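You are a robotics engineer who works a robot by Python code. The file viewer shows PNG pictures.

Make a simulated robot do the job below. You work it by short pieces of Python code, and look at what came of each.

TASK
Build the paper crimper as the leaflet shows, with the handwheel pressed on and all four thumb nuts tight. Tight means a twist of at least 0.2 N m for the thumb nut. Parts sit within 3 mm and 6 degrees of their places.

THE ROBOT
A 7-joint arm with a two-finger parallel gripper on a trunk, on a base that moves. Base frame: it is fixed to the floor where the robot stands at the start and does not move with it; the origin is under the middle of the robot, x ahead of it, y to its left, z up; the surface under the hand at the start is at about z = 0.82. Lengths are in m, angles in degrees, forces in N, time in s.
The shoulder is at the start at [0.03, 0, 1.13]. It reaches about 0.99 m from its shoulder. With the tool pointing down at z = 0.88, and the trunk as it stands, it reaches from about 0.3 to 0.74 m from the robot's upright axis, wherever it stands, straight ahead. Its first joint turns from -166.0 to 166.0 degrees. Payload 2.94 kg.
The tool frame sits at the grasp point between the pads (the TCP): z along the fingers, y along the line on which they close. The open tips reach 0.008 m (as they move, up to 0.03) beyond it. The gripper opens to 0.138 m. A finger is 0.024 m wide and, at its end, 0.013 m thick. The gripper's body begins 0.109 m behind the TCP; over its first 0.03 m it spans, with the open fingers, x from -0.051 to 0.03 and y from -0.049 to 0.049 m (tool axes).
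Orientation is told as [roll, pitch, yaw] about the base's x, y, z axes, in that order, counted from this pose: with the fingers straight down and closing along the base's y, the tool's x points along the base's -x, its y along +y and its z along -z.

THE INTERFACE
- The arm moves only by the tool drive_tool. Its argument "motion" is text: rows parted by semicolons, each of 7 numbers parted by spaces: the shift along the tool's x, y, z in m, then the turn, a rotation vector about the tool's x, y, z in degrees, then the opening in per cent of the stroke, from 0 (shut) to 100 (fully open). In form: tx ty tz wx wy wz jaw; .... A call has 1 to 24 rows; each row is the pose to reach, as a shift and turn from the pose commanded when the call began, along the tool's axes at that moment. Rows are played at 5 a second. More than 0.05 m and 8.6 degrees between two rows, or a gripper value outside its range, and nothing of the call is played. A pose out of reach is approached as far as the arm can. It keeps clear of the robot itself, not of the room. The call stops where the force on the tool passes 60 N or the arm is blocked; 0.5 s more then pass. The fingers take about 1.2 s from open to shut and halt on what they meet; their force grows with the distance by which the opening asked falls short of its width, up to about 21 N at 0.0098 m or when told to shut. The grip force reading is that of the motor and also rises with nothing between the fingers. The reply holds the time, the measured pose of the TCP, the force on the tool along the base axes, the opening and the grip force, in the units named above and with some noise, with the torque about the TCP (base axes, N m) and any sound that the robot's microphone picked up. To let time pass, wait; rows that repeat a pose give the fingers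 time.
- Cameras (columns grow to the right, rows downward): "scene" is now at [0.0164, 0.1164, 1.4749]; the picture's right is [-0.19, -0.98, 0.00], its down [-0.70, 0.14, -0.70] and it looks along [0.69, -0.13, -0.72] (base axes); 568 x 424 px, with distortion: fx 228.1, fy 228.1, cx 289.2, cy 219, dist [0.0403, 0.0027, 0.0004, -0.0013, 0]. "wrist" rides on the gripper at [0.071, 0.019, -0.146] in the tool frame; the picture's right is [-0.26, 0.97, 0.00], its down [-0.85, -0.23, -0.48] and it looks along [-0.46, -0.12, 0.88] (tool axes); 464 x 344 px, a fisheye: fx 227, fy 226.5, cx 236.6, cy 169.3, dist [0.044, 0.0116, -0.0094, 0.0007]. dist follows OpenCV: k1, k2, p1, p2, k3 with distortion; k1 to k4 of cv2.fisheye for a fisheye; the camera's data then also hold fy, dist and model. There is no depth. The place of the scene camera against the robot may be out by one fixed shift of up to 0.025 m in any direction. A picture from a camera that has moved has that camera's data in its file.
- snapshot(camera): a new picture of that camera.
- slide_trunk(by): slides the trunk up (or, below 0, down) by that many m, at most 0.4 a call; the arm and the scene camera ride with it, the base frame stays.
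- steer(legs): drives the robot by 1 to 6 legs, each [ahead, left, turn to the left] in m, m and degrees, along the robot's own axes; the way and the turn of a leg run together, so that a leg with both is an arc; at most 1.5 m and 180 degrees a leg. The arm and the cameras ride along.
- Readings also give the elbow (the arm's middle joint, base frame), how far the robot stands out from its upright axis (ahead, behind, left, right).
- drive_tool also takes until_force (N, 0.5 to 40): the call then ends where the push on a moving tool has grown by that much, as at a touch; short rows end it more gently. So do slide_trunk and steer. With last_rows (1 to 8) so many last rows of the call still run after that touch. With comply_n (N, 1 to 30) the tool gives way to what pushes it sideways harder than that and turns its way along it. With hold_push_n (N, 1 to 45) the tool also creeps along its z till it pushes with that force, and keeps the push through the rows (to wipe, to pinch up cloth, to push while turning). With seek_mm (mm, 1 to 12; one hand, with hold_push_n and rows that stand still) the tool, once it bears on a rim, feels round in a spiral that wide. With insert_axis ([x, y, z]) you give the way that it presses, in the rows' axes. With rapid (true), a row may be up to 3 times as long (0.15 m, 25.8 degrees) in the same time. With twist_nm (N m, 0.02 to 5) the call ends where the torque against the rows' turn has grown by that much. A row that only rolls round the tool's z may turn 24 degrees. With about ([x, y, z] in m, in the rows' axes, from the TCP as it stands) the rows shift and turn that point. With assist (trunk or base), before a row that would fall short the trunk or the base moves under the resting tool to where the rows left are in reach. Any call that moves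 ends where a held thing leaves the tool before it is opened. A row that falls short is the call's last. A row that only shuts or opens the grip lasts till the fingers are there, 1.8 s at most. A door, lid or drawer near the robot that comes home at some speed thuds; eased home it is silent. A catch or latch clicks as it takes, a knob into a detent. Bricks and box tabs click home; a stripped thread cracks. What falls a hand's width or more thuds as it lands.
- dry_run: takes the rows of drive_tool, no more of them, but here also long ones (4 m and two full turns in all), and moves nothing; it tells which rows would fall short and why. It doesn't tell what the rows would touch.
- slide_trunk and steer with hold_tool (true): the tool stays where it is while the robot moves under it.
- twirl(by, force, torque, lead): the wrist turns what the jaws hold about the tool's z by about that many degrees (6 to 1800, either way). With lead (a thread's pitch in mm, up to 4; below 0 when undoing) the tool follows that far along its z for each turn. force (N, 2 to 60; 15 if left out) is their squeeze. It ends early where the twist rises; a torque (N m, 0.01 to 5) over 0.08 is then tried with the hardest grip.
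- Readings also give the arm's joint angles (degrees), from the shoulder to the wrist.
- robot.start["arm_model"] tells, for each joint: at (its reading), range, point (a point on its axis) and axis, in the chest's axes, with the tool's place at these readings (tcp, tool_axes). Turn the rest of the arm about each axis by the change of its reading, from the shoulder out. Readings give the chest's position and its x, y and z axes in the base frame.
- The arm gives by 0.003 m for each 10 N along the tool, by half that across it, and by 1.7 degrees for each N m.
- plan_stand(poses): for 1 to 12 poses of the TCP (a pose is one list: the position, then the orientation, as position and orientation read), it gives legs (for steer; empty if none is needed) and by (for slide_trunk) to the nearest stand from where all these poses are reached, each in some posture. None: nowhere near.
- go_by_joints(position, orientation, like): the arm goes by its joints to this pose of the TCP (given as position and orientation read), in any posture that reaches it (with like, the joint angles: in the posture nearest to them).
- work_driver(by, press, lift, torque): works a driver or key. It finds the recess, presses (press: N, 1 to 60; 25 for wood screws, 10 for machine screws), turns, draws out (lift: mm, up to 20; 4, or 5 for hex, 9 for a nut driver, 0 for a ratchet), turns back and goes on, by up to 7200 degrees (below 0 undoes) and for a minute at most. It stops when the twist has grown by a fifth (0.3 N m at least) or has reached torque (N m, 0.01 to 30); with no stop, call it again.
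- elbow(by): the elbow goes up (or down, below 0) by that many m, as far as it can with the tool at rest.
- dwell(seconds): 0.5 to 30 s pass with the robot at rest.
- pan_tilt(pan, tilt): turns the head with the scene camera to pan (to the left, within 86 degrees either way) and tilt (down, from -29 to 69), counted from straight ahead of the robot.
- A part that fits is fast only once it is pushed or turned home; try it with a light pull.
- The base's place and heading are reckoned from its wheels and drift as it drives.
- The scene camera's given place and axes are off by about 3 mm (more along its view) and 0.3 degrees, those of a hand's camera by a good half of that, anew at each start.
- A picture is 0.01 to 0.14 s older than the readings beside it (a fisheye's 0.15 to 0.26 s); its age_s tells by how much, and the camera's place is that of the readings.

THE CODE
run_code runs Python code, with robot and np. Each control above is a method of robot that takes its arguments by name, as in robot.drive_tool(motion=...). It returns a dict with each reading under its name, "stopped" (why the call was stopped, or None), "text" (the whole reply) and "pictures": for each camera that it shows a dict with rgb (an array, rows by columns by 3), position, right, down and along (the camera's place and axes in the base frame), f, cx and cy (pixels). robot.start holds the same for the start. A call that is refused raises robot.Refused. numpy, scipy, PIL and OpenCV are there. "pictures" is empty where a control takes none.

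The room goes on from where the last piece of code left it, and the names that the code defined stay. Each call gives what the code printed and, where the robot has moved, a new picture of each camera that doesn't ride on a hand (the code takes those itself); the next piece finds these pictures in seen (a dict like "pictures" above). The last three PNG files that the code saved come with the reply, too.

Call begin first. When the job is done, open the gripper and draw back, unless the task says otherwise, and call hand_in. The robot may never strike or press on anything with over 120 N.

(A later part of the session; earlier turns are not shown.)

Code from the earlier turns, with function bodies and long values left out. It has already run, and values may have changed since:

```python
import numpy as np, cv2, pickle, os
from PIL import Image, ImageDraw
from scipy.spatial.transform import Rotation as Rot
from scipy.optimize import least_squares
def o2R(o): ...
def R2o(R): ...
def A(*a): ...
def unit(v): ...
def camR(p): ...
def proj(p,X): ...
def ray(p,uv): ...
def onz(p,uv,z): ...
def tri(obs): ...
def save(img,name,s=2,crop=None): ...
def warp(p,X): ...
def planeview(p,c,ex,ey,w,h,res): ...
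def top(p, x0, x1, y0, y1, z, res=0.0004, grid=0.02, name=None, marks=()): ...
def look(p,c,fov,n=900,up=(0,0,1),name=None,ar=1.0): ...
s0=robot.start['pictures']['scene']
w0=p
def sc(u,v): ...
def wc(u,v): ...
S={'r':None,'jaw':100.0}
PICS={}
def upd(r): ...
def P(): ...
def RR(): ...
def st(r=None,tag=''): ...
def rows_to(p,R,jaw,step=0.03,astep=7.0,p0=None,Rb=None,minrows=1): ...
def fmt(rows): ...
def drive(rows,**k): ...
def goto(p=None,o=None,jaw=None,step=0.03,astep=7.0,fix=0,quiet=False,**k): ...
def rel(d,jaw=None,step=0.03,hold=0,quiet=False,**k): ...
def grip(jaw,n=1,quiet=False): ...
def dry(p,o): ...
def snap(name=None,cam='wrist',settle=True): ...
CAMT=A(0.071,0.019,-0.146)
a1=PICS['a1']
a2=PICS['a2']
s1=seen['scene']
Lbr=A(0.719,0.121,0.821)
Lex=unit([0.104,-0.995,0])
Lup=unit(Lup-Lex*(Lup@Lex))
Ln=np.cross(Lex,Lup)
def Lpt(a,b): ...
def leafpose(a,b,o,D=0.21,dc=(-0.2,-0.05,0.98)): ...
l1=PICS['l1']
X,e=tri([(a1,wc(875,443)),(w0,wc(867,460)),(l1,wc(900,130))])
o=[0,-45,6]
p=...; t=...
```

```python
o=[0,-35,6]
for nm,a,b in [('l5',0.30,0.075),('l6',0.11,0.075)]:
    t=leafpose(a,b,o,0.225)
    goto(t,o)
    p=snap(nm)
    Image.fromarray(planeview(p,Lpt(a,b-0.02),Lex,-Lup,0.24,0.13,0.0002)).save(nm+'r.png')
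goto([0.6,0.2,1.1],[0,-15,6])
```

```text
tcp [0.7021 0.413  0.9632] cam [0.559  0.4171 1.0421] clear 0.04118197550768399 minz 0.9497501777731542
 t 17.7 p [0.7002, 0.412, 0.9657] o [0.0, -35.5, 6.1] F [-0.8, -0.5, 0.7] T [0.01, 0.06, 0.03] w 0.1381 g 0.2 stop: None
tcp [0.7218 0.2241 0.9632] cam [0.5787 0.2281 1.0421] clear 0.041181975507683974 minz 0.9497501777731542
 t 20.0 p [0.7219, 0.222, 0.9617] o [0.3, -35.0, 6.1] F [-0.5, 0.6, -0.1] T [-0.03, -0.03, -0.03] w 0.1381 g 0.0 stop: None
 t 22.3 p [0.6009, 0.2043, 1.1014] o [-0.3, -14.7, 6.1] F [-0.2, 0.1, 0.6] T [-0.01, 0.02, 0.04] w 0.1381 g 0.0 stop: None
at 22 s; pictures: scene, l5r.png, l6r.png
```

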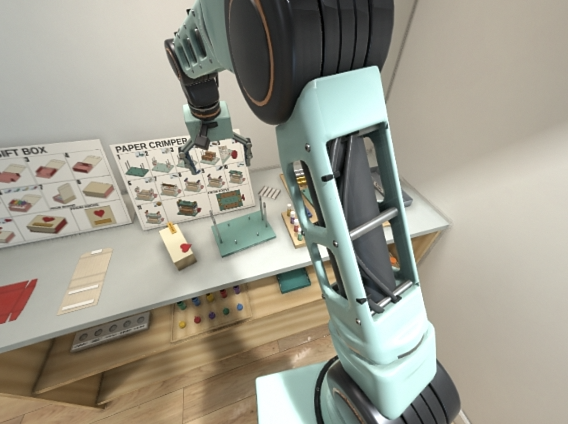

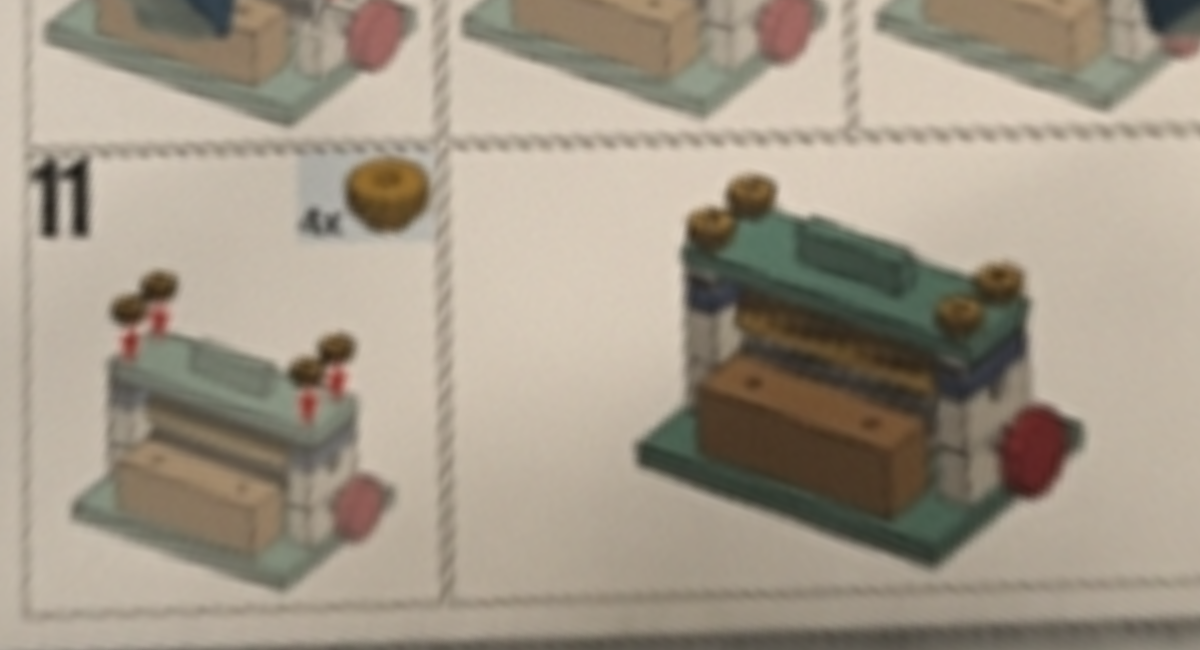

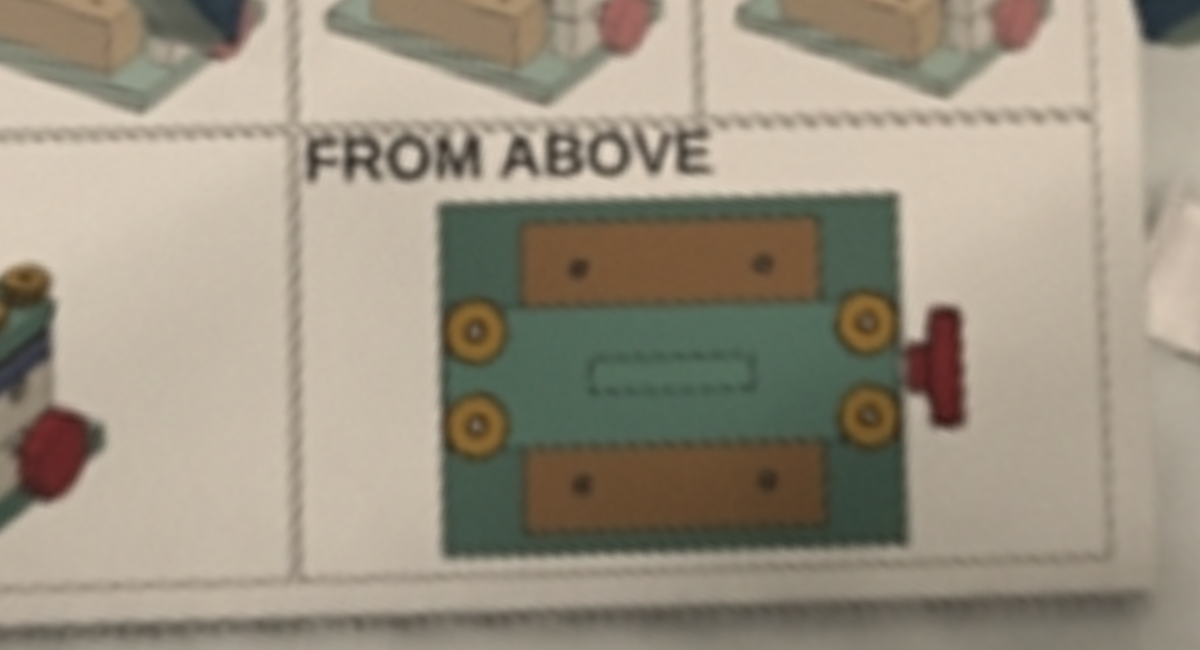

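```python
poses=[[0.585,0.17,0.86,0,0,15],[0.58,0.27,0.97,0,0,15],[0.86,-0.14,0.85,0,0,-85],[0.90,-0.28,0.84,0,0,0],[0.5,-0.1,0.84,0,0,0],[0.6,-0.33,0.85,0,0,0]]
print(robot.plan_stand(poses=poses))
dry([0.86,-0.14,0.86],[0,-25,0])
dry([0.9,-0.28,0.86],[0,-35,0])
rs=[robot.dwell(seconds=0.5) for i in range(6)]
print(np.array([r['position']+r['orientation']+r['wrist_force']+r['wrist_torque'] for r in rs]))
for i in range(4):
    p=robot.snapshot(camera='wrist')['pictures']['wrist']; print(p['position'],p['right'],p['along'])
r=robot.pan_tilt(pan=0,tilt=69); print(r['text'])
```

```text
{'stopped': None, 'text': 'legs: None\nby: None', 'legs': None, 'by': None, 'pictures': {}}
would fall short: row 5 (row 5: the arm is stretched; short by 0.029 m and 1.0 degrees; no clear posture reaches the last pose from here; it does with the base 0.1 m ahead and 0.0 to the left; it does with the tool turned by [0.0, -30.0, 0.0] degrees about the base axes; with assist the robot looks for a place from which the rows are in reach)
would fall short: row 6, 7 (row 6: the arm is stretched; short by 0.004 m and 0.0 degrees; no clear posture reaches the last pose from here; it does with the base 0.2 m ahead and 0.0 to the left; with assist the robot looks for a place from which the rows are in reach)
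[[  0.6013   0.2042   1.1013  -0.3    -14.6      6.1      0.3     -0.2     -1.1      0.01     0.01    -0.02  ]
 [  0.6013   0.2042   1.1012  -0.3    -14.6      6.1      0.      -0.5     -0.5     -0.02     0.02     0.03  ]
 [  0.6013   0.2042   1.1012  -0.4    -14.8      6.      -0.4     -0.3      0.2      0.       0.02     0.    ]
 [  0.6013   0.2042   1.1012  -0.4    -14.8      6.      -0.6     -0.8      0.5     -0.02     0.       0.01  ]
 [  0.6013   0.2042   1.1012  -0.4    -14.8      6.       0.5      0.3     -0.5     -0.02     0.03     0.01  ]
 [  0.6013   0.2042   1.1012  -0.4    -14.8      6.      -0.3      0.4      1.3     -0.01    -0.01    -0.03  ]]
[0.4946 0.2117 1.2235] [0.1534 0.9862 0.0611] [ 0.6773 -0.06   -0.7332]
[0.4946 0.2117 1.2235] [0.1534 0.9862 0.0611] [ 0.6773 -0.06   -0.7332]
[0.4946 0.2117 1.2235] [0.1534 0.9862 0.0611] [ 0.6773 -0.06   -0.7332]
[0.4946 0.2117 1.2235] [0.1534 0.9862 0.0611] [ 0.6773 -0.06   -0.7332]
t: 26.6
position: [0.6013, 0.2042, 1.1012]
orientation: [-0.4, -14.8, 6.0]
wrist_force: [0.7, 0.6, -0.8]
wrist_torque: [-0.02, -0.01, 0.04]
gripper_width: 0.1381
finger_force: 0.0
joint angles: [-22.1, 27.3, -0.8, 79.7, -4.5, 58.9, 17.4]
elbow: [0.2133, 0.0715, 1.4353]
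trunk travel left (down, up): [-0.35, 0.104]
robot x, y, heading: [0.0011, -0.0003, -0.2]
stands out: [0.624, 0.283, 0.296, 0.283]
chest position: [-0.0005, -0.0009, 1.1308]
chest axes: [[1.0, 0.0, 0.0], [0.0, 1.0, 0.0], [0.0, 0.0, 1.0]]
head pan, tilt: [-0.1, 68.8]
at 27 s; pictures: scene
```

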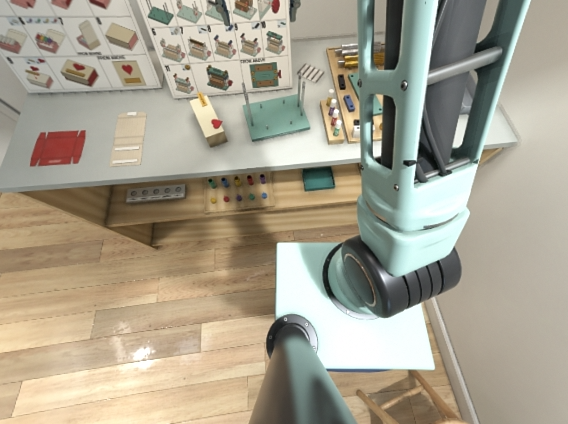

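```python
s=seen['scene']; save(s['rgb'],'s.png',2)
print(onz(s,[(153,246),(250,237),(105,228)],0.0))
print(onz(s,[(153,184),(300,167),(515,143)],0.82))
print(onz(s,[(277,243),(433,368),(335,243)],0.96))
print(onz(s0,[(100,408),(200,372),(256,352)],0.0))
goto([0.40,0.05,1.15],[0,25,0])
p=snap('b1'); save(p['rgb'],'b1.png',2)
```

```text
[[0.3608 1.003  0.    ]
 [0.4179 0.3917 0.    ]
 [0.4835 1.3302 0.    ]]
[[ 0.3414  0.5502  0.82  ]
 [ 0.4046  0.0998  0.82  ]
 [ 0.487  -0.591   0.82  ]]
[[ 0.1159  0.1613  0.96  ]
 [-0.11   -0.1188  0.96  ]
 [ 0.1158  0.0352  0.96  ]]
[[0.3472 0.9845 0.    ]
 [0.3916 0.5316 0.    ]
 [0.4248 0.2297 0.    ]]
 t 28.8 p [0.4019, 0.0488, 1.1497] o [0.3, 24.6, 0.0] F [0.4, -0.4, 0.3] T [-0.05, 0.04, 0.0] w 0.1381 g 0.1 stop: None
at 29 s; pictures: scene, s.png, b1.png
```

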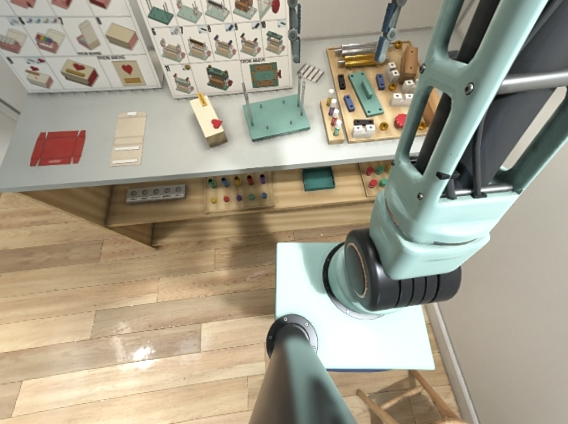

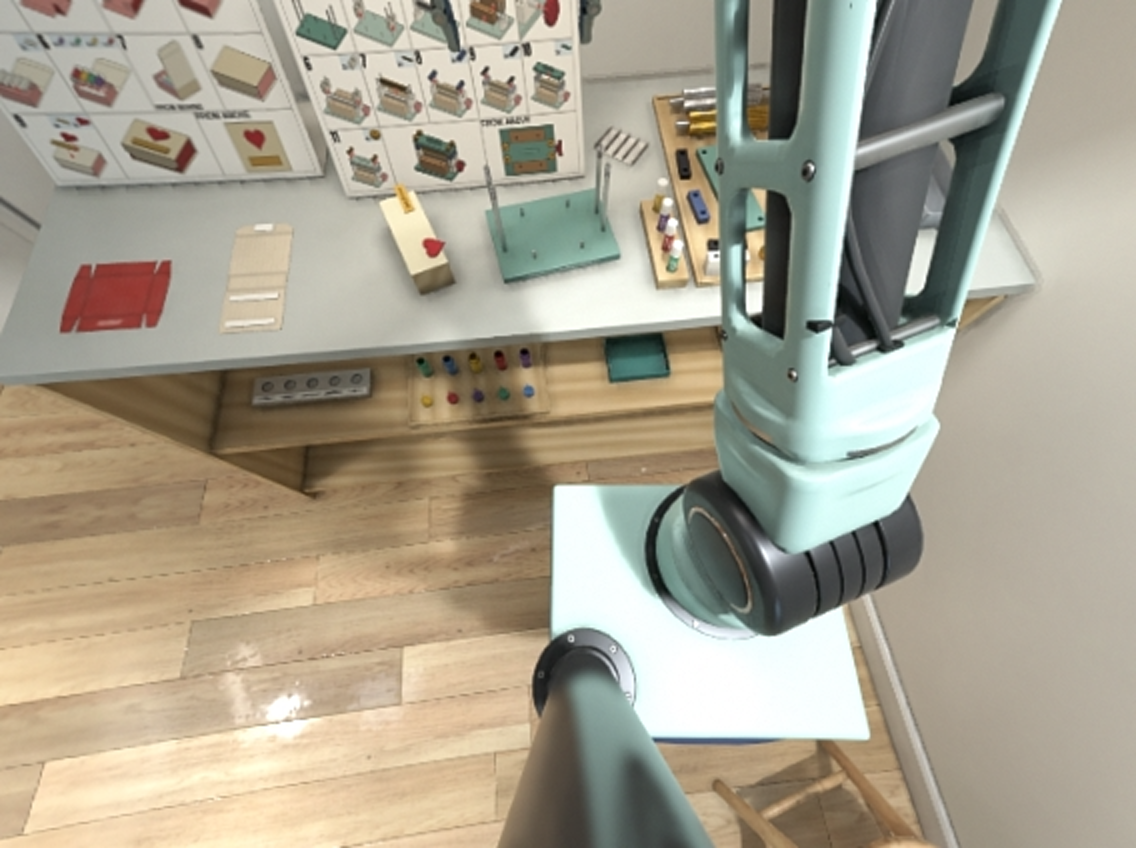

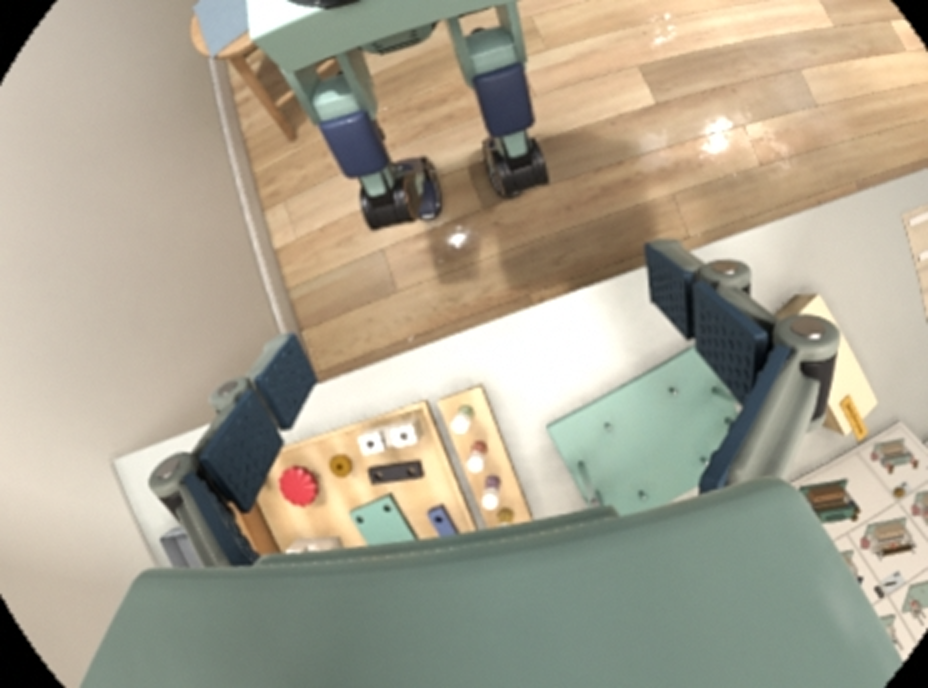

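```python
goto([0.40,0.0,1.13],[0,0,0])
r=upd(robot.steer(legs=[[0.125,-0.11,0]])); print(r['text'])
r=upd(robot.pan_tilt(pan=15,tilt=55))
for t in ([0.86,-0.14,0.85],[0.90,-0.28,0.84]): dry(t,[0,0,0])
```

```text
t 31.2 p [0.3997, 0.0006, 1.1298] o [0.3, -0.2, -0.1] F [-1.4, 0.3, 0.2] T [-0.01, -0.02, -0.02] w 0.1381 g 0.1 stop: None
t: 33.1
position: [0.5239, -0.1095, 1.1289]
orientation: [0.2, -0.1, -0.1]
wrist_force: [-1.1, -0.3, -0.8]
wrist_torque: [0.01, -0.01, 0.02]
gripper_width: 0.1381
finger_force: 0.1
joint angles: [-29.9, -1.2, -29.6, 111.2, -0.4, 69.7, 0.5]
elbow: [0.1843, -0.1102, 1.4901]
trunk travel left (down, up): [-0.35, 0.104]
robot x, y, heading: [0.1267, -0.1108, -0.1]
stands out: [0.449, 0.283, 0.283, 0.283]
chest position: [0.1255, -0.1101, 1.13]
chest axes: [[1.0, 0.0, -0.0001], [0.0, 1.0, 0.0001], [0.0001, -0.0001, 1.0]]
head pan, tilt: [-0.1, 68.8]
every row is in reach
would fall short: row 6 (row 6: the arm is stretched; short by 0.063 m and 0.0 degrees; no clear posture reaches the last pose from here; it does with the base 0.2 m ahead and 0.0 to the left; it does with the tool turned by [0.0, -30.0, 0.0] degrees about the base axes; with assist the robot looks for a place from which the rows are in reach)
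at 34 s; pictures: scene
```

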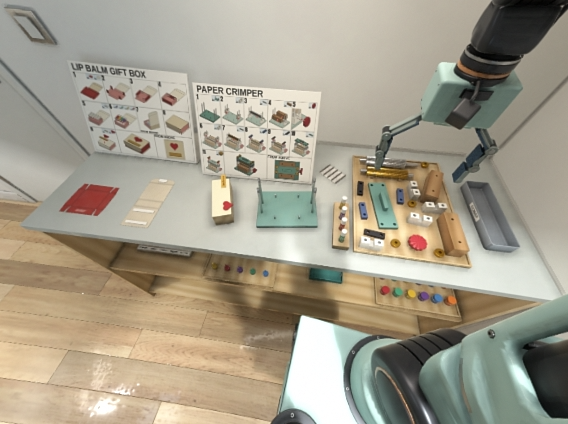

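```python
views=[('c1',[0.58,-0.14,0.95],[0,0,0]),('c2',[0.62,-0.26,0.95],[0,0,0]),('c3',[0.76,-0.24,0.95],[0,0,0]),('c4',[0.78,-0.12,0.95],[0,0,0]),
('c5',[0.70,-0.14,0.96],[0,0,80]),('c6',[0.58,-0.16,0.96],[0,0,80]),('c7',[0.56,-0.2,0.97],[0,0,140]),
('c8',[0.62,-0.18,1.02],[0,0,30]),('c9',[0.6,-0.24,0.96],[0,0,-80]),('c10',[0.72,-0.22,0.96],[0,0,-80]),('c11',[0.6,-0.2,0.97],[0,0,-140]),('c12',[0.66,-0.2,0.97],[0,-20,-40])]
for n,t,o in views:
    goto(t,o,astep=8,quiet=True); p=snap(n); print(n,S['r']['position'],S['r']['orientation'],S['r']['joint angles'])
def sheet(names,name,s=1.0,cols=3):
    ims=[cv2.resize(PICS[n]['rgb'],None,fx=s,fy=s,interpolation=cv2.INTER_CUBIC) for n in names]
    while len(ims)%cols: ims.append(ims[0]*0)
    Image.fromarray(np.vstack([np.hstack(ims[i:i+cols]) for i in range(0,len(ims),cols)])).save(name)
sheet([v[0] for v in views],'sh.png')
```

```text
c1 [0.5811, -0.139, 0.9509] [0.1, 0.0, -0.1] [-18.9, 23.2, -27.1, 115.6, 15.2, 44.5, -17.2]
c2 [0.6174, -0.2581, 0.9482] [0.0, 0.0, 0.0] [-3.8, 31.4, -28.1, 103.4, 18.7, 49.7, -33.0]
c3 [0.7593, -0.2399, 0.9521] [0.0, -0.1, -0.1] [-1.2, 49.9, -24.5, 68.5, 20.3, 65.7, -23.8]
c4 [0.7817, -0.1227, 0.9495] [-0.1, 0.0, 0.4] [-12.0, 51.2, -24.8, 66.3, 20.7, 66.6, -13.0]
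c5 [0.6981, -0.1397, 0.9595] [-0.2, 0.0, 79.8] [-3.1, 35.8, -8.9, 89.2, 6.3, 55.4, -87.5]
c6 [0.5821, -0.1597, 0.9611] [0.2, 0.2, 79.8] [-1.3, 20.7, -9.3, 114.5, 4.4, 45.4, -90.3]
c7 [0.5616, -0.1988, 0.9691] [-0.2, 0.0, 140.2] [14.6, 17.6, 2.2, 117.0, -0.7, 45.4, -152.2]
c8 [0.6181, -0.1798, 1.0205] [0.1, 0.2, 29.9] [-5.6, 21.1, -17.7, 102.8, 7.5, 57.4, -45.0]
c9 [0.5993, -0.241, 0.9592] [-0.1, 0.1, -79.9] [-15.0, 30.2, -40.0, 107.5, 24.7, 51.2, 42.9]
c10 [0.7216, -0.2193, 0.962] [-0.1, 0.1, -80.0] [-11.9, 45.5, -36.9, 80.5, 28.7, 63.5, 50.3]
c11 [0.5991, -0.2001, 0.9697] [0.1, 0.1, -139.8] [-32.2, 34.0, -56.3, 109.6, 34.5, 55.1, 99.6]
c12 [0.661, -0.2004, 0.9699] [0.1, -20.2, -40.3] [-25.9, 25.9, -36.3, 113.8, 7.6, 28.1, 28.8]
at 65 s; pictures: scene, sh.png
```

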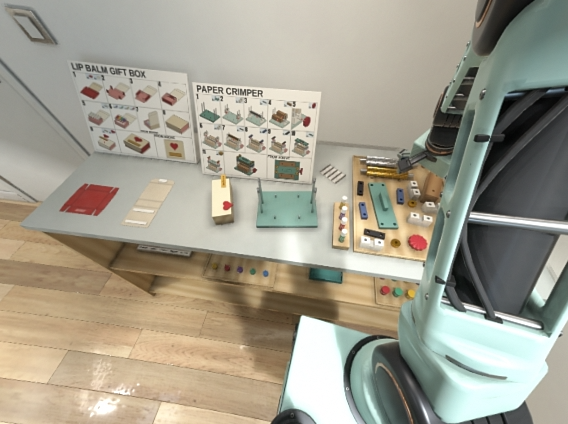

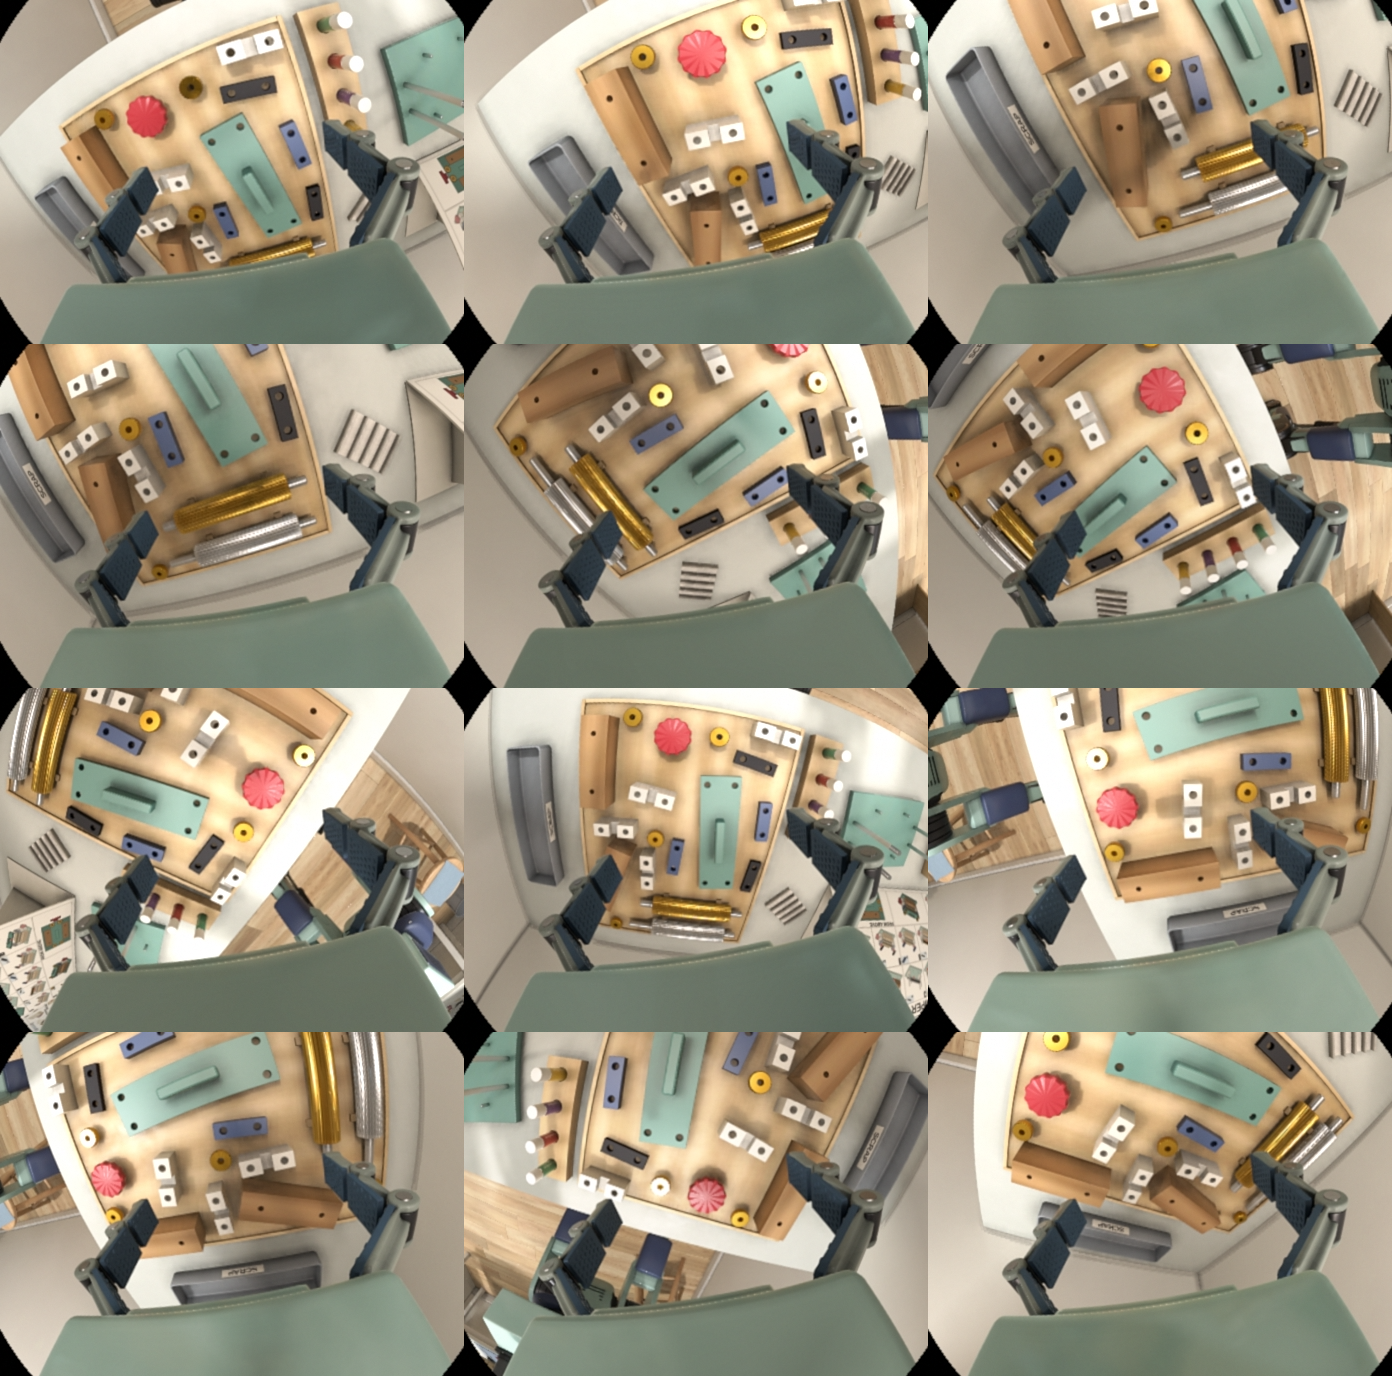

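```python
lib3=r'''
from scipy import ndimage as ndi
# finger/body mask of the wrist camera, fingers open (1x px)
MASK=np.zeros((344,464),np.uint8)
for poly in ([(145,163),(165,190),(146,228),(128,258),(136,276),(68,284),(30,344),(464,344),(464,330),(405,245),(422,165),(405,152),(378,128),(335,115),(318,118),(320,155),(345,175),(368,205),(346,240),(130,274),(90,280),(70,235),(105,188)],):
    cv2.fillPoly(MASK,[np.array(poly,np.int32)],1)
cv2.fillPoly(MASK,[np.array([(145,163),(165,190),(146,228),(128,258),(136,280),(90,284),(70,235),(105,188)],np.int32)],1)
MASK=cv2.dilate(MASK,np.ones((5,5),np.uint8))
def visible(p,X,m=8):
    u,v=proj(p,X)[0]
    if not(m<u<464-m and m<v<344-m): return False
    if np.hypot(u-236,v-169)>240: return False
    return MASK[int(v)-4:int(v)+5,int(u)-4:int(u)+5].sum()==0
def blob(p,X,rs=0.005,rh=0.0035,res=0.0002,sign=1,chan=None):
    # centre of a dark round hole in the level plane through X
    W=2*(rs+rh*1.9)
    im=planeview(p,X,A(1,0,0),A(0,1,0),W,W,res).astype(float)
    g=(im.mean(2) if chan is None else im[...,chan])*sign; n=g.shape[0]
    ax=(np.arange(n)+.5)*res-W/2; xx,yy=np.meshgrid(ax,ax)
    dog=ndi.gaussian_filter(g,rh*1.0/res)-ndi.gaussian_filter(g,rh*0.55/res)
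    dog[np.hypot(xx,yy)>rs]=-1e9
    j,i=np.unravel_index(dog.argmax(),dog.shape); c=A(ax[i],ax[j])
    for it in range(4):
        r=np.hypot(xx-c[0],yy-c[1])
        bg=np.median(g[(r>rh*1.35)&(r<rh*1.75)]); fg=np.percentile(g[r<rh*0.8],70)
        w=np.clip((bg-g)/(bg-fg+1e-6),0,1); w=np.clip((w-0.3)/0.4,0,1)*(r<rh*1.5)
        if w.sum()<5: return None
        c=A((w*xx).sum(),(w*yy).sum())/w.sum()
    Y=np.array(X,float)+A(c[0],c[1],0)
    return dict(X=Y,uv=proj(p,Y)[0],dia=2*np.sqrt(w.sum()/np.pi)*res,con=bg-fg)
'''
open('/workdir/lib3.py','w').write(lib3); exec(lib3)
G={'A1':(265,888,.86),'A2':(351,884,.86),'B1':(575,605,.86),'B2':(661,609,.86),'C1':(682,479,.86),'C2':(768,466,.86),'D1':(583,295,.86),'D2':(597,381,.86),
'T1':(293,376,.833),'T2':(372,355,.833),'T3':(377,713,.833),'T4':(456,692,.833),'U1':(241,584,.835),'U2':(258,664,.835),'V1':(496,383,.835),'V2':(498,465,.835),
'N1':(461,836,.84),'N2':(714,837,.84),'N3':(575,478,.84),'N4':(686,38,.84),'W1':(811,587,.87),'W2':(830,763,.87),'X1':(752,172,.87),'X2':(712,345,.87)}
PT={}
for k,(u,v,z) in G.items():
    X=A(0.95-v*0.0005,0.05-u*0.0005,0.83); c=a2['position']; PT[k]=c+(X-c)*(c[2]-z)/(c[2]-0.83)
names=[v[0] for v in views]
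def collect(PT,names,cams,rs):
    obs=[]
    for k,X in PT.items():
        for n in names:
            p=cams[n]
            if visible(p,X):
                b=blob(p,X,rs,0.0033 if k[0] in 'NWX' else 0.004)
                if b and b['con']>20 and 0.004<b['dia']<0.012: obs.append((k,n,b['uv'],b['dia']))
    return obs
for rs in (0.007,0.004):
    obs=collect(PT,names,PICS,rs)
    for k in PT:
        o=[(PICS[n],uv) for kk,n,uv,d in obs if kk==k]
        if len(o)>1:
            f=lambda X: np.concatenate([proj(p,X)[0]-uv for p,uv in o])
            sol=least_squares(f,PT[k],loss='soft_l1',f_scale=1,x_scale=0.001); PT[k]=sol.x
            if rs<0.005: print(k,len(o),sol.x,np.round(np.sqrt((sol.fun**2).mean()),2),np.round(np.median([d for kk,n,uv,d in obs if kk==k])*1000,1))
```

```text
A1 6 [ 0.5048 -0.0842  0.8615] 1.3 8.3
A2 7 [ 0.5067 -0.124   0.8628] 1.27 8.4
B1 11 [ 0.6344 -0.2267  0.862 ] 1.3 8.9
B2 10 [ 0.6323 -0.2662  0.8629] 1.3 8.8
C1 9 [ 0.6922 -0.2765  0.8624] 1.05 8.7
C2 9 [ 0.6981 -0.3153  0.8626] 1.11 8.7
D1 9 [ 0.7766 -0.2315  0.8621] 0.99 8.8
D2 11 [ 0.7373 -0.2373  0.8631] 1.06 8.8
T1 8 [ 0.7548 -0.0959  0.8406] 0.96 8.6
T2 10 [ 0.7644 -0.1341  0.8398] 1.05 8.7
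T3 9 [ 0.5911 -0.1357  0.8396] 1.33 9.2
T4 10 [ 0.6006 -0.1744  0.84  ] 1.28 9.3
U1 7 [ 0.6539 -0.0694  0.8401] 1.01 8.5
U2 6 [ 0.6136 -0.0793  0.8425] 1.14 8.7
V1 11 [ 0.7491 -0.1937  0.8429] 1.05 8.5
V2 12 [ 0.7097 -0.1949  0.8426] 1.14 8.7
N1 9 [ 0.5303 -0.1765  0.843 ] 1.33 7.4
N2 7 [ 0.5294 -0.2993  0.8432] 1.31 7.6
N3 12 [ 0.7026 -0.2314  0.8446] 1.16 7.6
N4 7 [ 0.9133 -0.2851  0.8461] 0.86 7.5
W1 8 [ 0.6383 -0.3304  0.8728] 1.07 6.8
W2 7 [ 0.5591 -0.339   0.8713] 1.34 6.8
X1 5 [ 0.8223 -0.3019  0.8743] 0.78 6.8
X2 9 [ 0.7462 -0.286   0.8722] 0.99 6.9
at 65 s; pictures: none, as the robot has not moved
```

```python
def corr(p,h):
    q=dict(p); R=camR(p); q['position']=np.array(p['position'])+R@h[:3]
    Rn=R@Rot.from_rotvec(h[3:6]).as_matrix(); q['right'],q['down'],q['along']=Rn.T
    if len(h)>6: q['f']=p['f']*(1+h[6]); q['fy']=p['fy']*(1+h[6])
    return q
def bundle(obs,PT,nh=6,perpic=0.0):
    keys=list(PT); ns=sorted(set(o[1] for o in obs))
    by={n:([keys.index(o[0]) for o in obs if o[1]==n],np.array([o[2] for o in obs if o[1]==n])) for n in ns}
    def f(x):
        h=x[:nh]; Xs=x[nh:nh+3*len(keys)].reshape(-1,3); out=[]
        for i,n in enumerate(ns):
            q=corr(PICS[n],h)
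            if perpic:
                e=x[nh+3*len(keys)+3*i:][:3]; q=corr(q,np.r_[0,0,0,e]); out.append(e/np.radians(perpic)*0.25)
            out.append((proj(q,Xs[by[n][0]])-by[n][1]).ravel())
        return np.concatenate(out)
    x0=np.r_[np.zeros(nh),np.array([PT[k] for k in keys]).ravel(),np.zeros(3*len(ns) if perpic else 0)]
    sol=least_squares(f,x0,loss='soft_l1',f_scale=0.4,x_scale=0.001)
    cov=np.linalg.pinv(sol.jac.T@sol.jac)*np.mean(sol.fun**2)
    print('h mm',sol.x[:3]*1000,'deg',np.degrees(sol.x[3:6]),sol.x[6:nh],'rms',np.sqrt(np.mean(sol.fun**2)),'sd',np.sqrt(np.diag(cov))[:nh]*1000)
    if perpic: print(np.degrees(sol.x[nh+3*len(keys):].reshape(-1,3)).round(2))
    return sol.x[:nh],dict(zip(keys,sol.x[nh:nh+3*len(keys)].reshape(-1,3)))
h,PT2=bundle(obs,PT)
cams={n:corr(PICS[n],h) for n in names}
obs=collect(PT2,names,cams,0.002)
h,PT2=bundle(obs,PT2)
h7,PT7=bundle(obs,PT2,7)
hp,PTp=bundle(obs,PT2,6,0.06)
for k in PT2: print(k,PT2[k],PTp[k],PT7[k])
for a,b in ['A1A2','B1B2','C1C2','D1D2'] and [('A1','A2'),('B1','B2'),('C1','C2'),('D1','D2'),('T1','T2'),('T3','T4'),('T1','T3'),('T2','T4'),('U1','U2'),('V1','V2'),('W1','W2'),('X1','X2')]: print(a,b,np.linalg.norm(PT2[a]-PT2[b]).round(4))
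```

```text
h mm [ 1.4131 -0.5331 -0.2691] deg [-0.1707  0.0982  0.175 ] [] rms 0.37199950304568397 sd [0.2849 0.3723 0.3967 1.0495 0.9623 0.6618]
h mm [ 1.3579 -0.5297 -0.271 ] deg [-0.1687  0.1084  0.173 ] [] rms 0.37353495830003725 sd [0.2863 0.3741 0.3982 1.0538 0.9674 0.6647]
h mm [ 1.3154 -0.5801  0.3484] deg [-0.1772  0.1182  0.1708] [-0.0021] rms 0.37363185227173806 sd [0.2944 0.3797 0.9324 1.0709 1.0055 0.6662 2.8079]
h mm [ 1.8681  0.4102 -0.7422] deg [-0.0594 -0.002   0.2018] [] rms 0.14970895122730082 sd [0.1063 0.2965 0.4838 0.5335 0.5495 0.8053]
[[-0.09  0.06 -0.02]
 [ 0.07  0.02  0.06]
 [-0.05 -0.08 -0.05]
 [-0.04 -0.03 -0.07]
 [ 0.03  0.07  0.05]
 [ 0.02 -0.13 -0.09]
 [ 0.19  0.09  0.04]
 [ 0.03 -0.11 -0.11]
 [ 0.04 -0.06  0.05]
 [-0.04 -0.   -0.04]
 [-0.02  0.21  0.07]
 [-0.05  0.01  0.09]]
A1 [ 0.5048 -0.0832  0.8615] [ 0.5051 -0.0828  0.8624] [ 0.5048 -0.0832  0.8616]
A2 [ 0.5063 -0.1228  0.8618] [ 0.5066 -0.1226  0.8623] [ 0.5063 -0.1228  0.8618]
B1 [ 0.6346 -0.2263  0.8615] [ 0.6345 -0.2261  0.8625] [ 0.6345 -0.2263  0.8614]
B2 [ 0.6327 -0.2659  0.8617] [ 0.6325 -0.2658  0.8625] [ 0.6327 -0.2659  0.8617]
C1 [ 0.6927 -0.2754  0.8621] [ 0.6926 -0.2754  0.8628] [ 0.6927 -0.2754  0.8621]
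C2 [ 0.6987 -0.3147  0.8622] [ 0.6985 -0.3147  0.8628] [ 0.6987 -0.3147  0.8622]
D1 [ 0.777  -0.2304  0.8624] [ 0.7772 -0.2306  0.8627] [ 0.777  -0.2304  0.8624]
D2 [ 0.7377 -0.2369  0.8622] [ 0.7378 -0.2369  0.8628] [ 0.7377 -0.2369  0.8622]
T1 [ 0.7558 -0.0946  0.8401] [ 0.7561 -0.0945  0.8405] [ 0.7558 -0.0946  0.8402]
T2 [ 0.7653 -0.1332  0.84  ] [ 0.7655 -0.1332  0.8406] [ 0.7653 -0.1332  0.8401]
T3 [ 0.5913 -0.1352  0.8399] [ 0.5915 -0.135   0.8407] [ 0.5913 -0.1352  0.8399]
T4 [ 0.601  -0.1738  0.8398] [ 0.6011 -0.1737  0.8408] [ 0.601  -0.1738  0.8398]
U1 [ 0.6535 -0.069   0.8411] [ 0.6536 -0.0691  0.8424] [ 0.6535 -0.069   0.8411]
U2 [ 0.6144 -0.0782  0.8417] [ 0.6146 -0.0779  0.8426] [ 0.6143 -0.0781  0.8417]
V1 [ 0.7498 -0.1928  0.8423] [ 0.75   -0.1929  0.8429] [ 0.7498 -0.1928  0.8423]
V2 [ 0.7102 -0.1943  0.8423] [ 0.7103 -0.1943  0.843 ] [ 0.7102 -0.1943  0.8423]
N1 [ 0.5305 -0.1757  0.8434] [ 0.5306 -0.1755  0.8444] [ 0.5305 -0.1757  0.8434]
N2 [ 0.5298 -0.2986  0.8429] [ 0.5299 -0.2978  0.8449] [ 0.5298 -0.2986  0.8429]
N3 [ 0.703  -0.2309  0.8442] [ 0.703  -0.2309  0.8449] [ 0.703  -0.2309  0.8442]
N4 [ 0.9138 -0.2842  0.8458] [ 0.9145 -0.285   0.8456] [ 0.9139 -0.2843  0.8458]
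W1 [ 0.6387 -0.3293  0.872 ] [ 0.6385 -0.3294  0.8726] [ 0.6387 -0.3293  0.872 ]
W2 [ 0.5594 -0.3385  0.8709] [ 0.5594 -0.3375  0.8729] [ 0.5594 -0.3385  0.871 ]
X1 [ 0.8235 -0.3022  0.8725] [ 0.824  -0.3029  0.8727] [ 0.8235 -0.3022  0.8725]
X2 [ 0.7464 -0.2853  0.8723] [ 0.7463 -0.2854  0.8728] [ 0.7464 -0.2853  0.8723]
A1 A2 0.0396
B1 B2 0.0396
C1 C2 0.0397
D1 D2 0.0398
T1 T2 0.0397
T3 T4 0.0398
T1 T3 0.1694
T2 T4 0.1693
U1 U2 0.0402
V1 V2 0.0396
W1 W2 0.0798
X1 X2 0.079
at 65 s; pictures: none, as the robot has not moved
```

```python
goto([0.58,-0.05,1.02],[0,0,0],quiet=True)
views2=[('d1',[0.60,0.17,1.0],[0,0,15]),('d2',[0.63,0.09,1.0],[0,0,15]),('d3',[0.59,0.27,1.0],[0,0,15]),('d4',[0.57,0.2,1.0],[0,0,90]),('d5',[0.58,0.10,1.0],[0,0,90]),
('d6',[0.57,0.17,1.0],[0,0,-60]),('d7',[0.59,0.10,1.0],[0,0,-60]),('d8',[0.56,0.16,1.0],[0,-25,15]),('d9',[0.55,0.05,1.0],[25,0,15])]
for n,t,o in views2:
    goto(t,o,astep=8,quiet=True); p=snap(n); print(n,S['r']['position'],S['r']['orientation'],S['r']['joint angles'])
sheet([v[0] for v in views2],'sh.png')
```

```text
d1 [0.5986, 0.1693, 1.0004] [0.3, 0.4, 14.8] [-41.2, 30.1, -12.8, 91.6, 7.9, 59.4, 11.1]
d2 [0.6314, 0.09, 1.002] [-0.2, -0.1, 15.1] [-33.1, 29.0, -13.9, 93.7, 7.7, 58.2, 1.8]
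d3 [0.5895, 0.2711, 0.9986] [0.2, 0.0, 15.0] [-48.5, 38.2, -11.7, 78.3, 8.2, 64.2, 20.7]
d4 [0.5702, 0.1987, 1.0006] [0.1, 0.0, 90.1] [-34.2, 28.6, 3.1, 93.7, -1.8, 57.7, -52.1]
d5 [0.5813, 0.1004, 1.0004] [0.0, 0.0, 90.0] [-24.6, 22.7, 2.0, 103.2, -1.0, 54.1, -62.9]
d6 [0.5703, 0.1709, 1.001] [0.0, -0.2, -60.1] [-54.2, 28.3, -26.5, 97.6, 14.2, 57.6, 82.9]
d7 [0.588, 0.0994, 0.9996] [0.0, 0.1, -60.0] [-48.5, 26.0, -28.9, 101.8, 14.7, 56.0, 73.6]
d8 [0.5598, 0.159, 0.9982] [0.0, -25.2, 15.0] [-57.5, 13.1, -20.2, 124.0, -15.0, 21.2, 36.7]
d9 [0.5509, 0.0497, 1.0012] [24.9, 0.1, 15.3] [-11.5, 18.7, -5.7, 114.1, 32.3, 56.2, -29.6]
at 89 s; pictures: scene, sh.png
```

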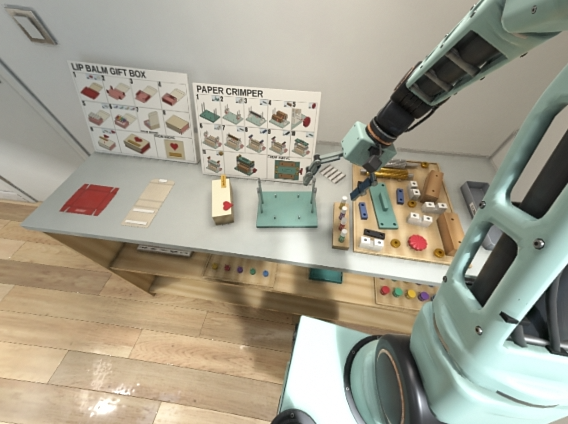

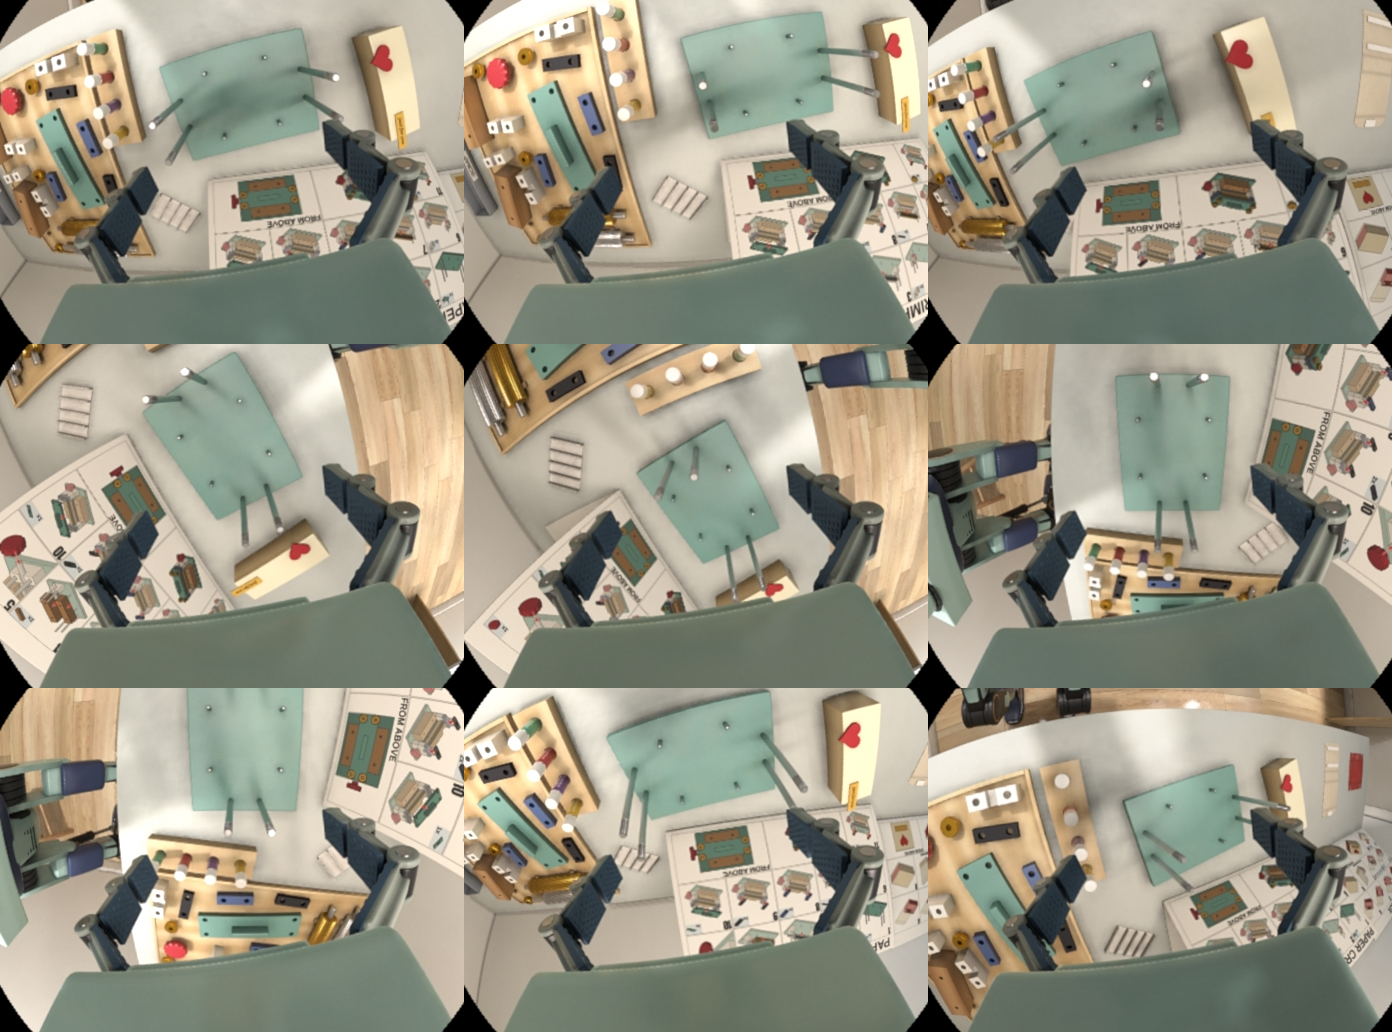

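```python
def pert(p,e):
    q=dict(p); Rm=Rot.from_rotvec(e[:3]).as_matrix()
    q['position']=p['tcp']+Rm@(np.array(p['position'])-p['tcp'])+e[3:6]
    q['right'],q['down'],q['along']=(Rm@camR(p)).T
    return q
def bundle2(obs,PT,sa=0.07,stt=0.0002,nh=6,dists=()):
    keys=list(PT); ns=sorted(set(o[1] for o in obs))
    by={n:([keys.index(o[0]) for o in obs if o[1]==n],np.array([o[2] for o in obs if o[1]==n])) for n in ns}
    sg=np.r_[[np.radians(sa)]*3,[stt]*3]
    def f(x):
        h=x[:nh]; Xs=x[nh:nh+3*len(keys)].reshape(-1,3); out=[]
        for i,n in enumerate(ns):
            e=x[nh+3*len(keys)+6*i:][:6]
            q=pert(corr(PICS[n],h),e); out.append(e/sg*0.15)
            out.append((proj(q,Xs[by[n][0]])-by[n][1]).ravel())
        return np.concatenate(out)
    x0=np.r_[np.zeros(nh),np.array([PT[k] for k in keys]).ravel(),np.zeros(6*len(ns))]
    sol=least_squares(f,x0,loss='soft_l1',f_scale=0.4,x_scale=0.001)
    cov=np.linalg.pinv(sol.jac.T@sol.jac)*0.15**2
    print('h mm',sol.x[:3]*1000,'deg',np.degrees(sol.x[3:6]),sol.x[6:nh],'rms',np.sqrt(np.mean(sol.fun**2)),'sd',np.sqrt(np.diag(cov))[:nh]*1000)
    E=sol.x[nh+3*len(keys):].reshape(-1,6)
    print('pert rms deg',np.degrees(E[:,:3].std(0)),'mm',E[:,3:].std(0)*1000)
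    return sol.x[:nh],dict(zip(keys,sol.x[nh:nh+3*len(keys)].reshape(-1,3))),dict(zip(ns,E))
H,PTb,E=bundle2(obs,PT2)
_=bundle2(obs,PT2,0.05,0.0005)
C=lambda n: corr(PICS[n],H)
def sh(n,u,v):
    i=int(n[1:])-1; return (C(n),(u-464*(i%3),v-344*(i//3)))
RT={}
RT['LN']=tri([sh('d1',335,77),sh('d3',1146,83),sh('d4',280,529),sh('d6',1154,377)])
RT['LF']=tri([sh('d3',1160,124),sh('d6',1204,377),sh('d4',245,542)])
RT['RN']=tri([sh('d1',152,125),sh('d2',702,86),sh('d4',185,372),sh('d7',229,833)])
RT['RF']=tri([sh('d4',146,400),sh('d7',272,832),sh('d2',713,128)])
for k in RT: print(k,RT[k])
for n in ['d1','d4','d6']:
    top(C(n),0.47,0.71,0.04,0.30,0.83,0.0003,0.02,n+'t.png')
```

```text
h mm [ 1.5893  0.2536 -0.5015] deg [-0.058   0.0607  0.1992] [] rms 0.10505496092875292 sd [0.1595 0.4279 0.7171 0.6327 0.7725 1.0842]
pert rms deg [0.0701 0.0468 0.0535] mm [0.3108 0.3773 0.2836]
h mm [ 1.5357  0.2245 -0.4474] deg [-0.0584  0.0759  0.2011] [] rms 0.08372657606818085 sd [0.2306 0.8319 1.459  0.5702 1.0954 1.7827]
pert rms deg [0.0199 0.0206 0.051 ] mm [0.3887 0.5292 0.3627]
LN (array([0.5398, 0.2556, 0.9553]), [[-0.2, 0.5], [0.1, 0.3], [-0.6, 0.0], [-1.6, -0.5]])
LF (array([0.5787, 0.2669, 0.9477]), [[0.6, 1.1], [-1.8, -0.0], [-0.4, -0.0]])
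RN (array([0.5836, 0.0923, 0.9542]), [[0.7, 0.6], [-0.3, -0.9], [-1.5, -0.1], [-1.0, -0.3]])
RF (array([0.6228, 0.1025, 0.9511]), [[-0.6, -0.1], [-0.3, -0.4], [0.1, -0.1]])
at 89 s; pictures: d1t.png, d4t.png, d6t.png
```

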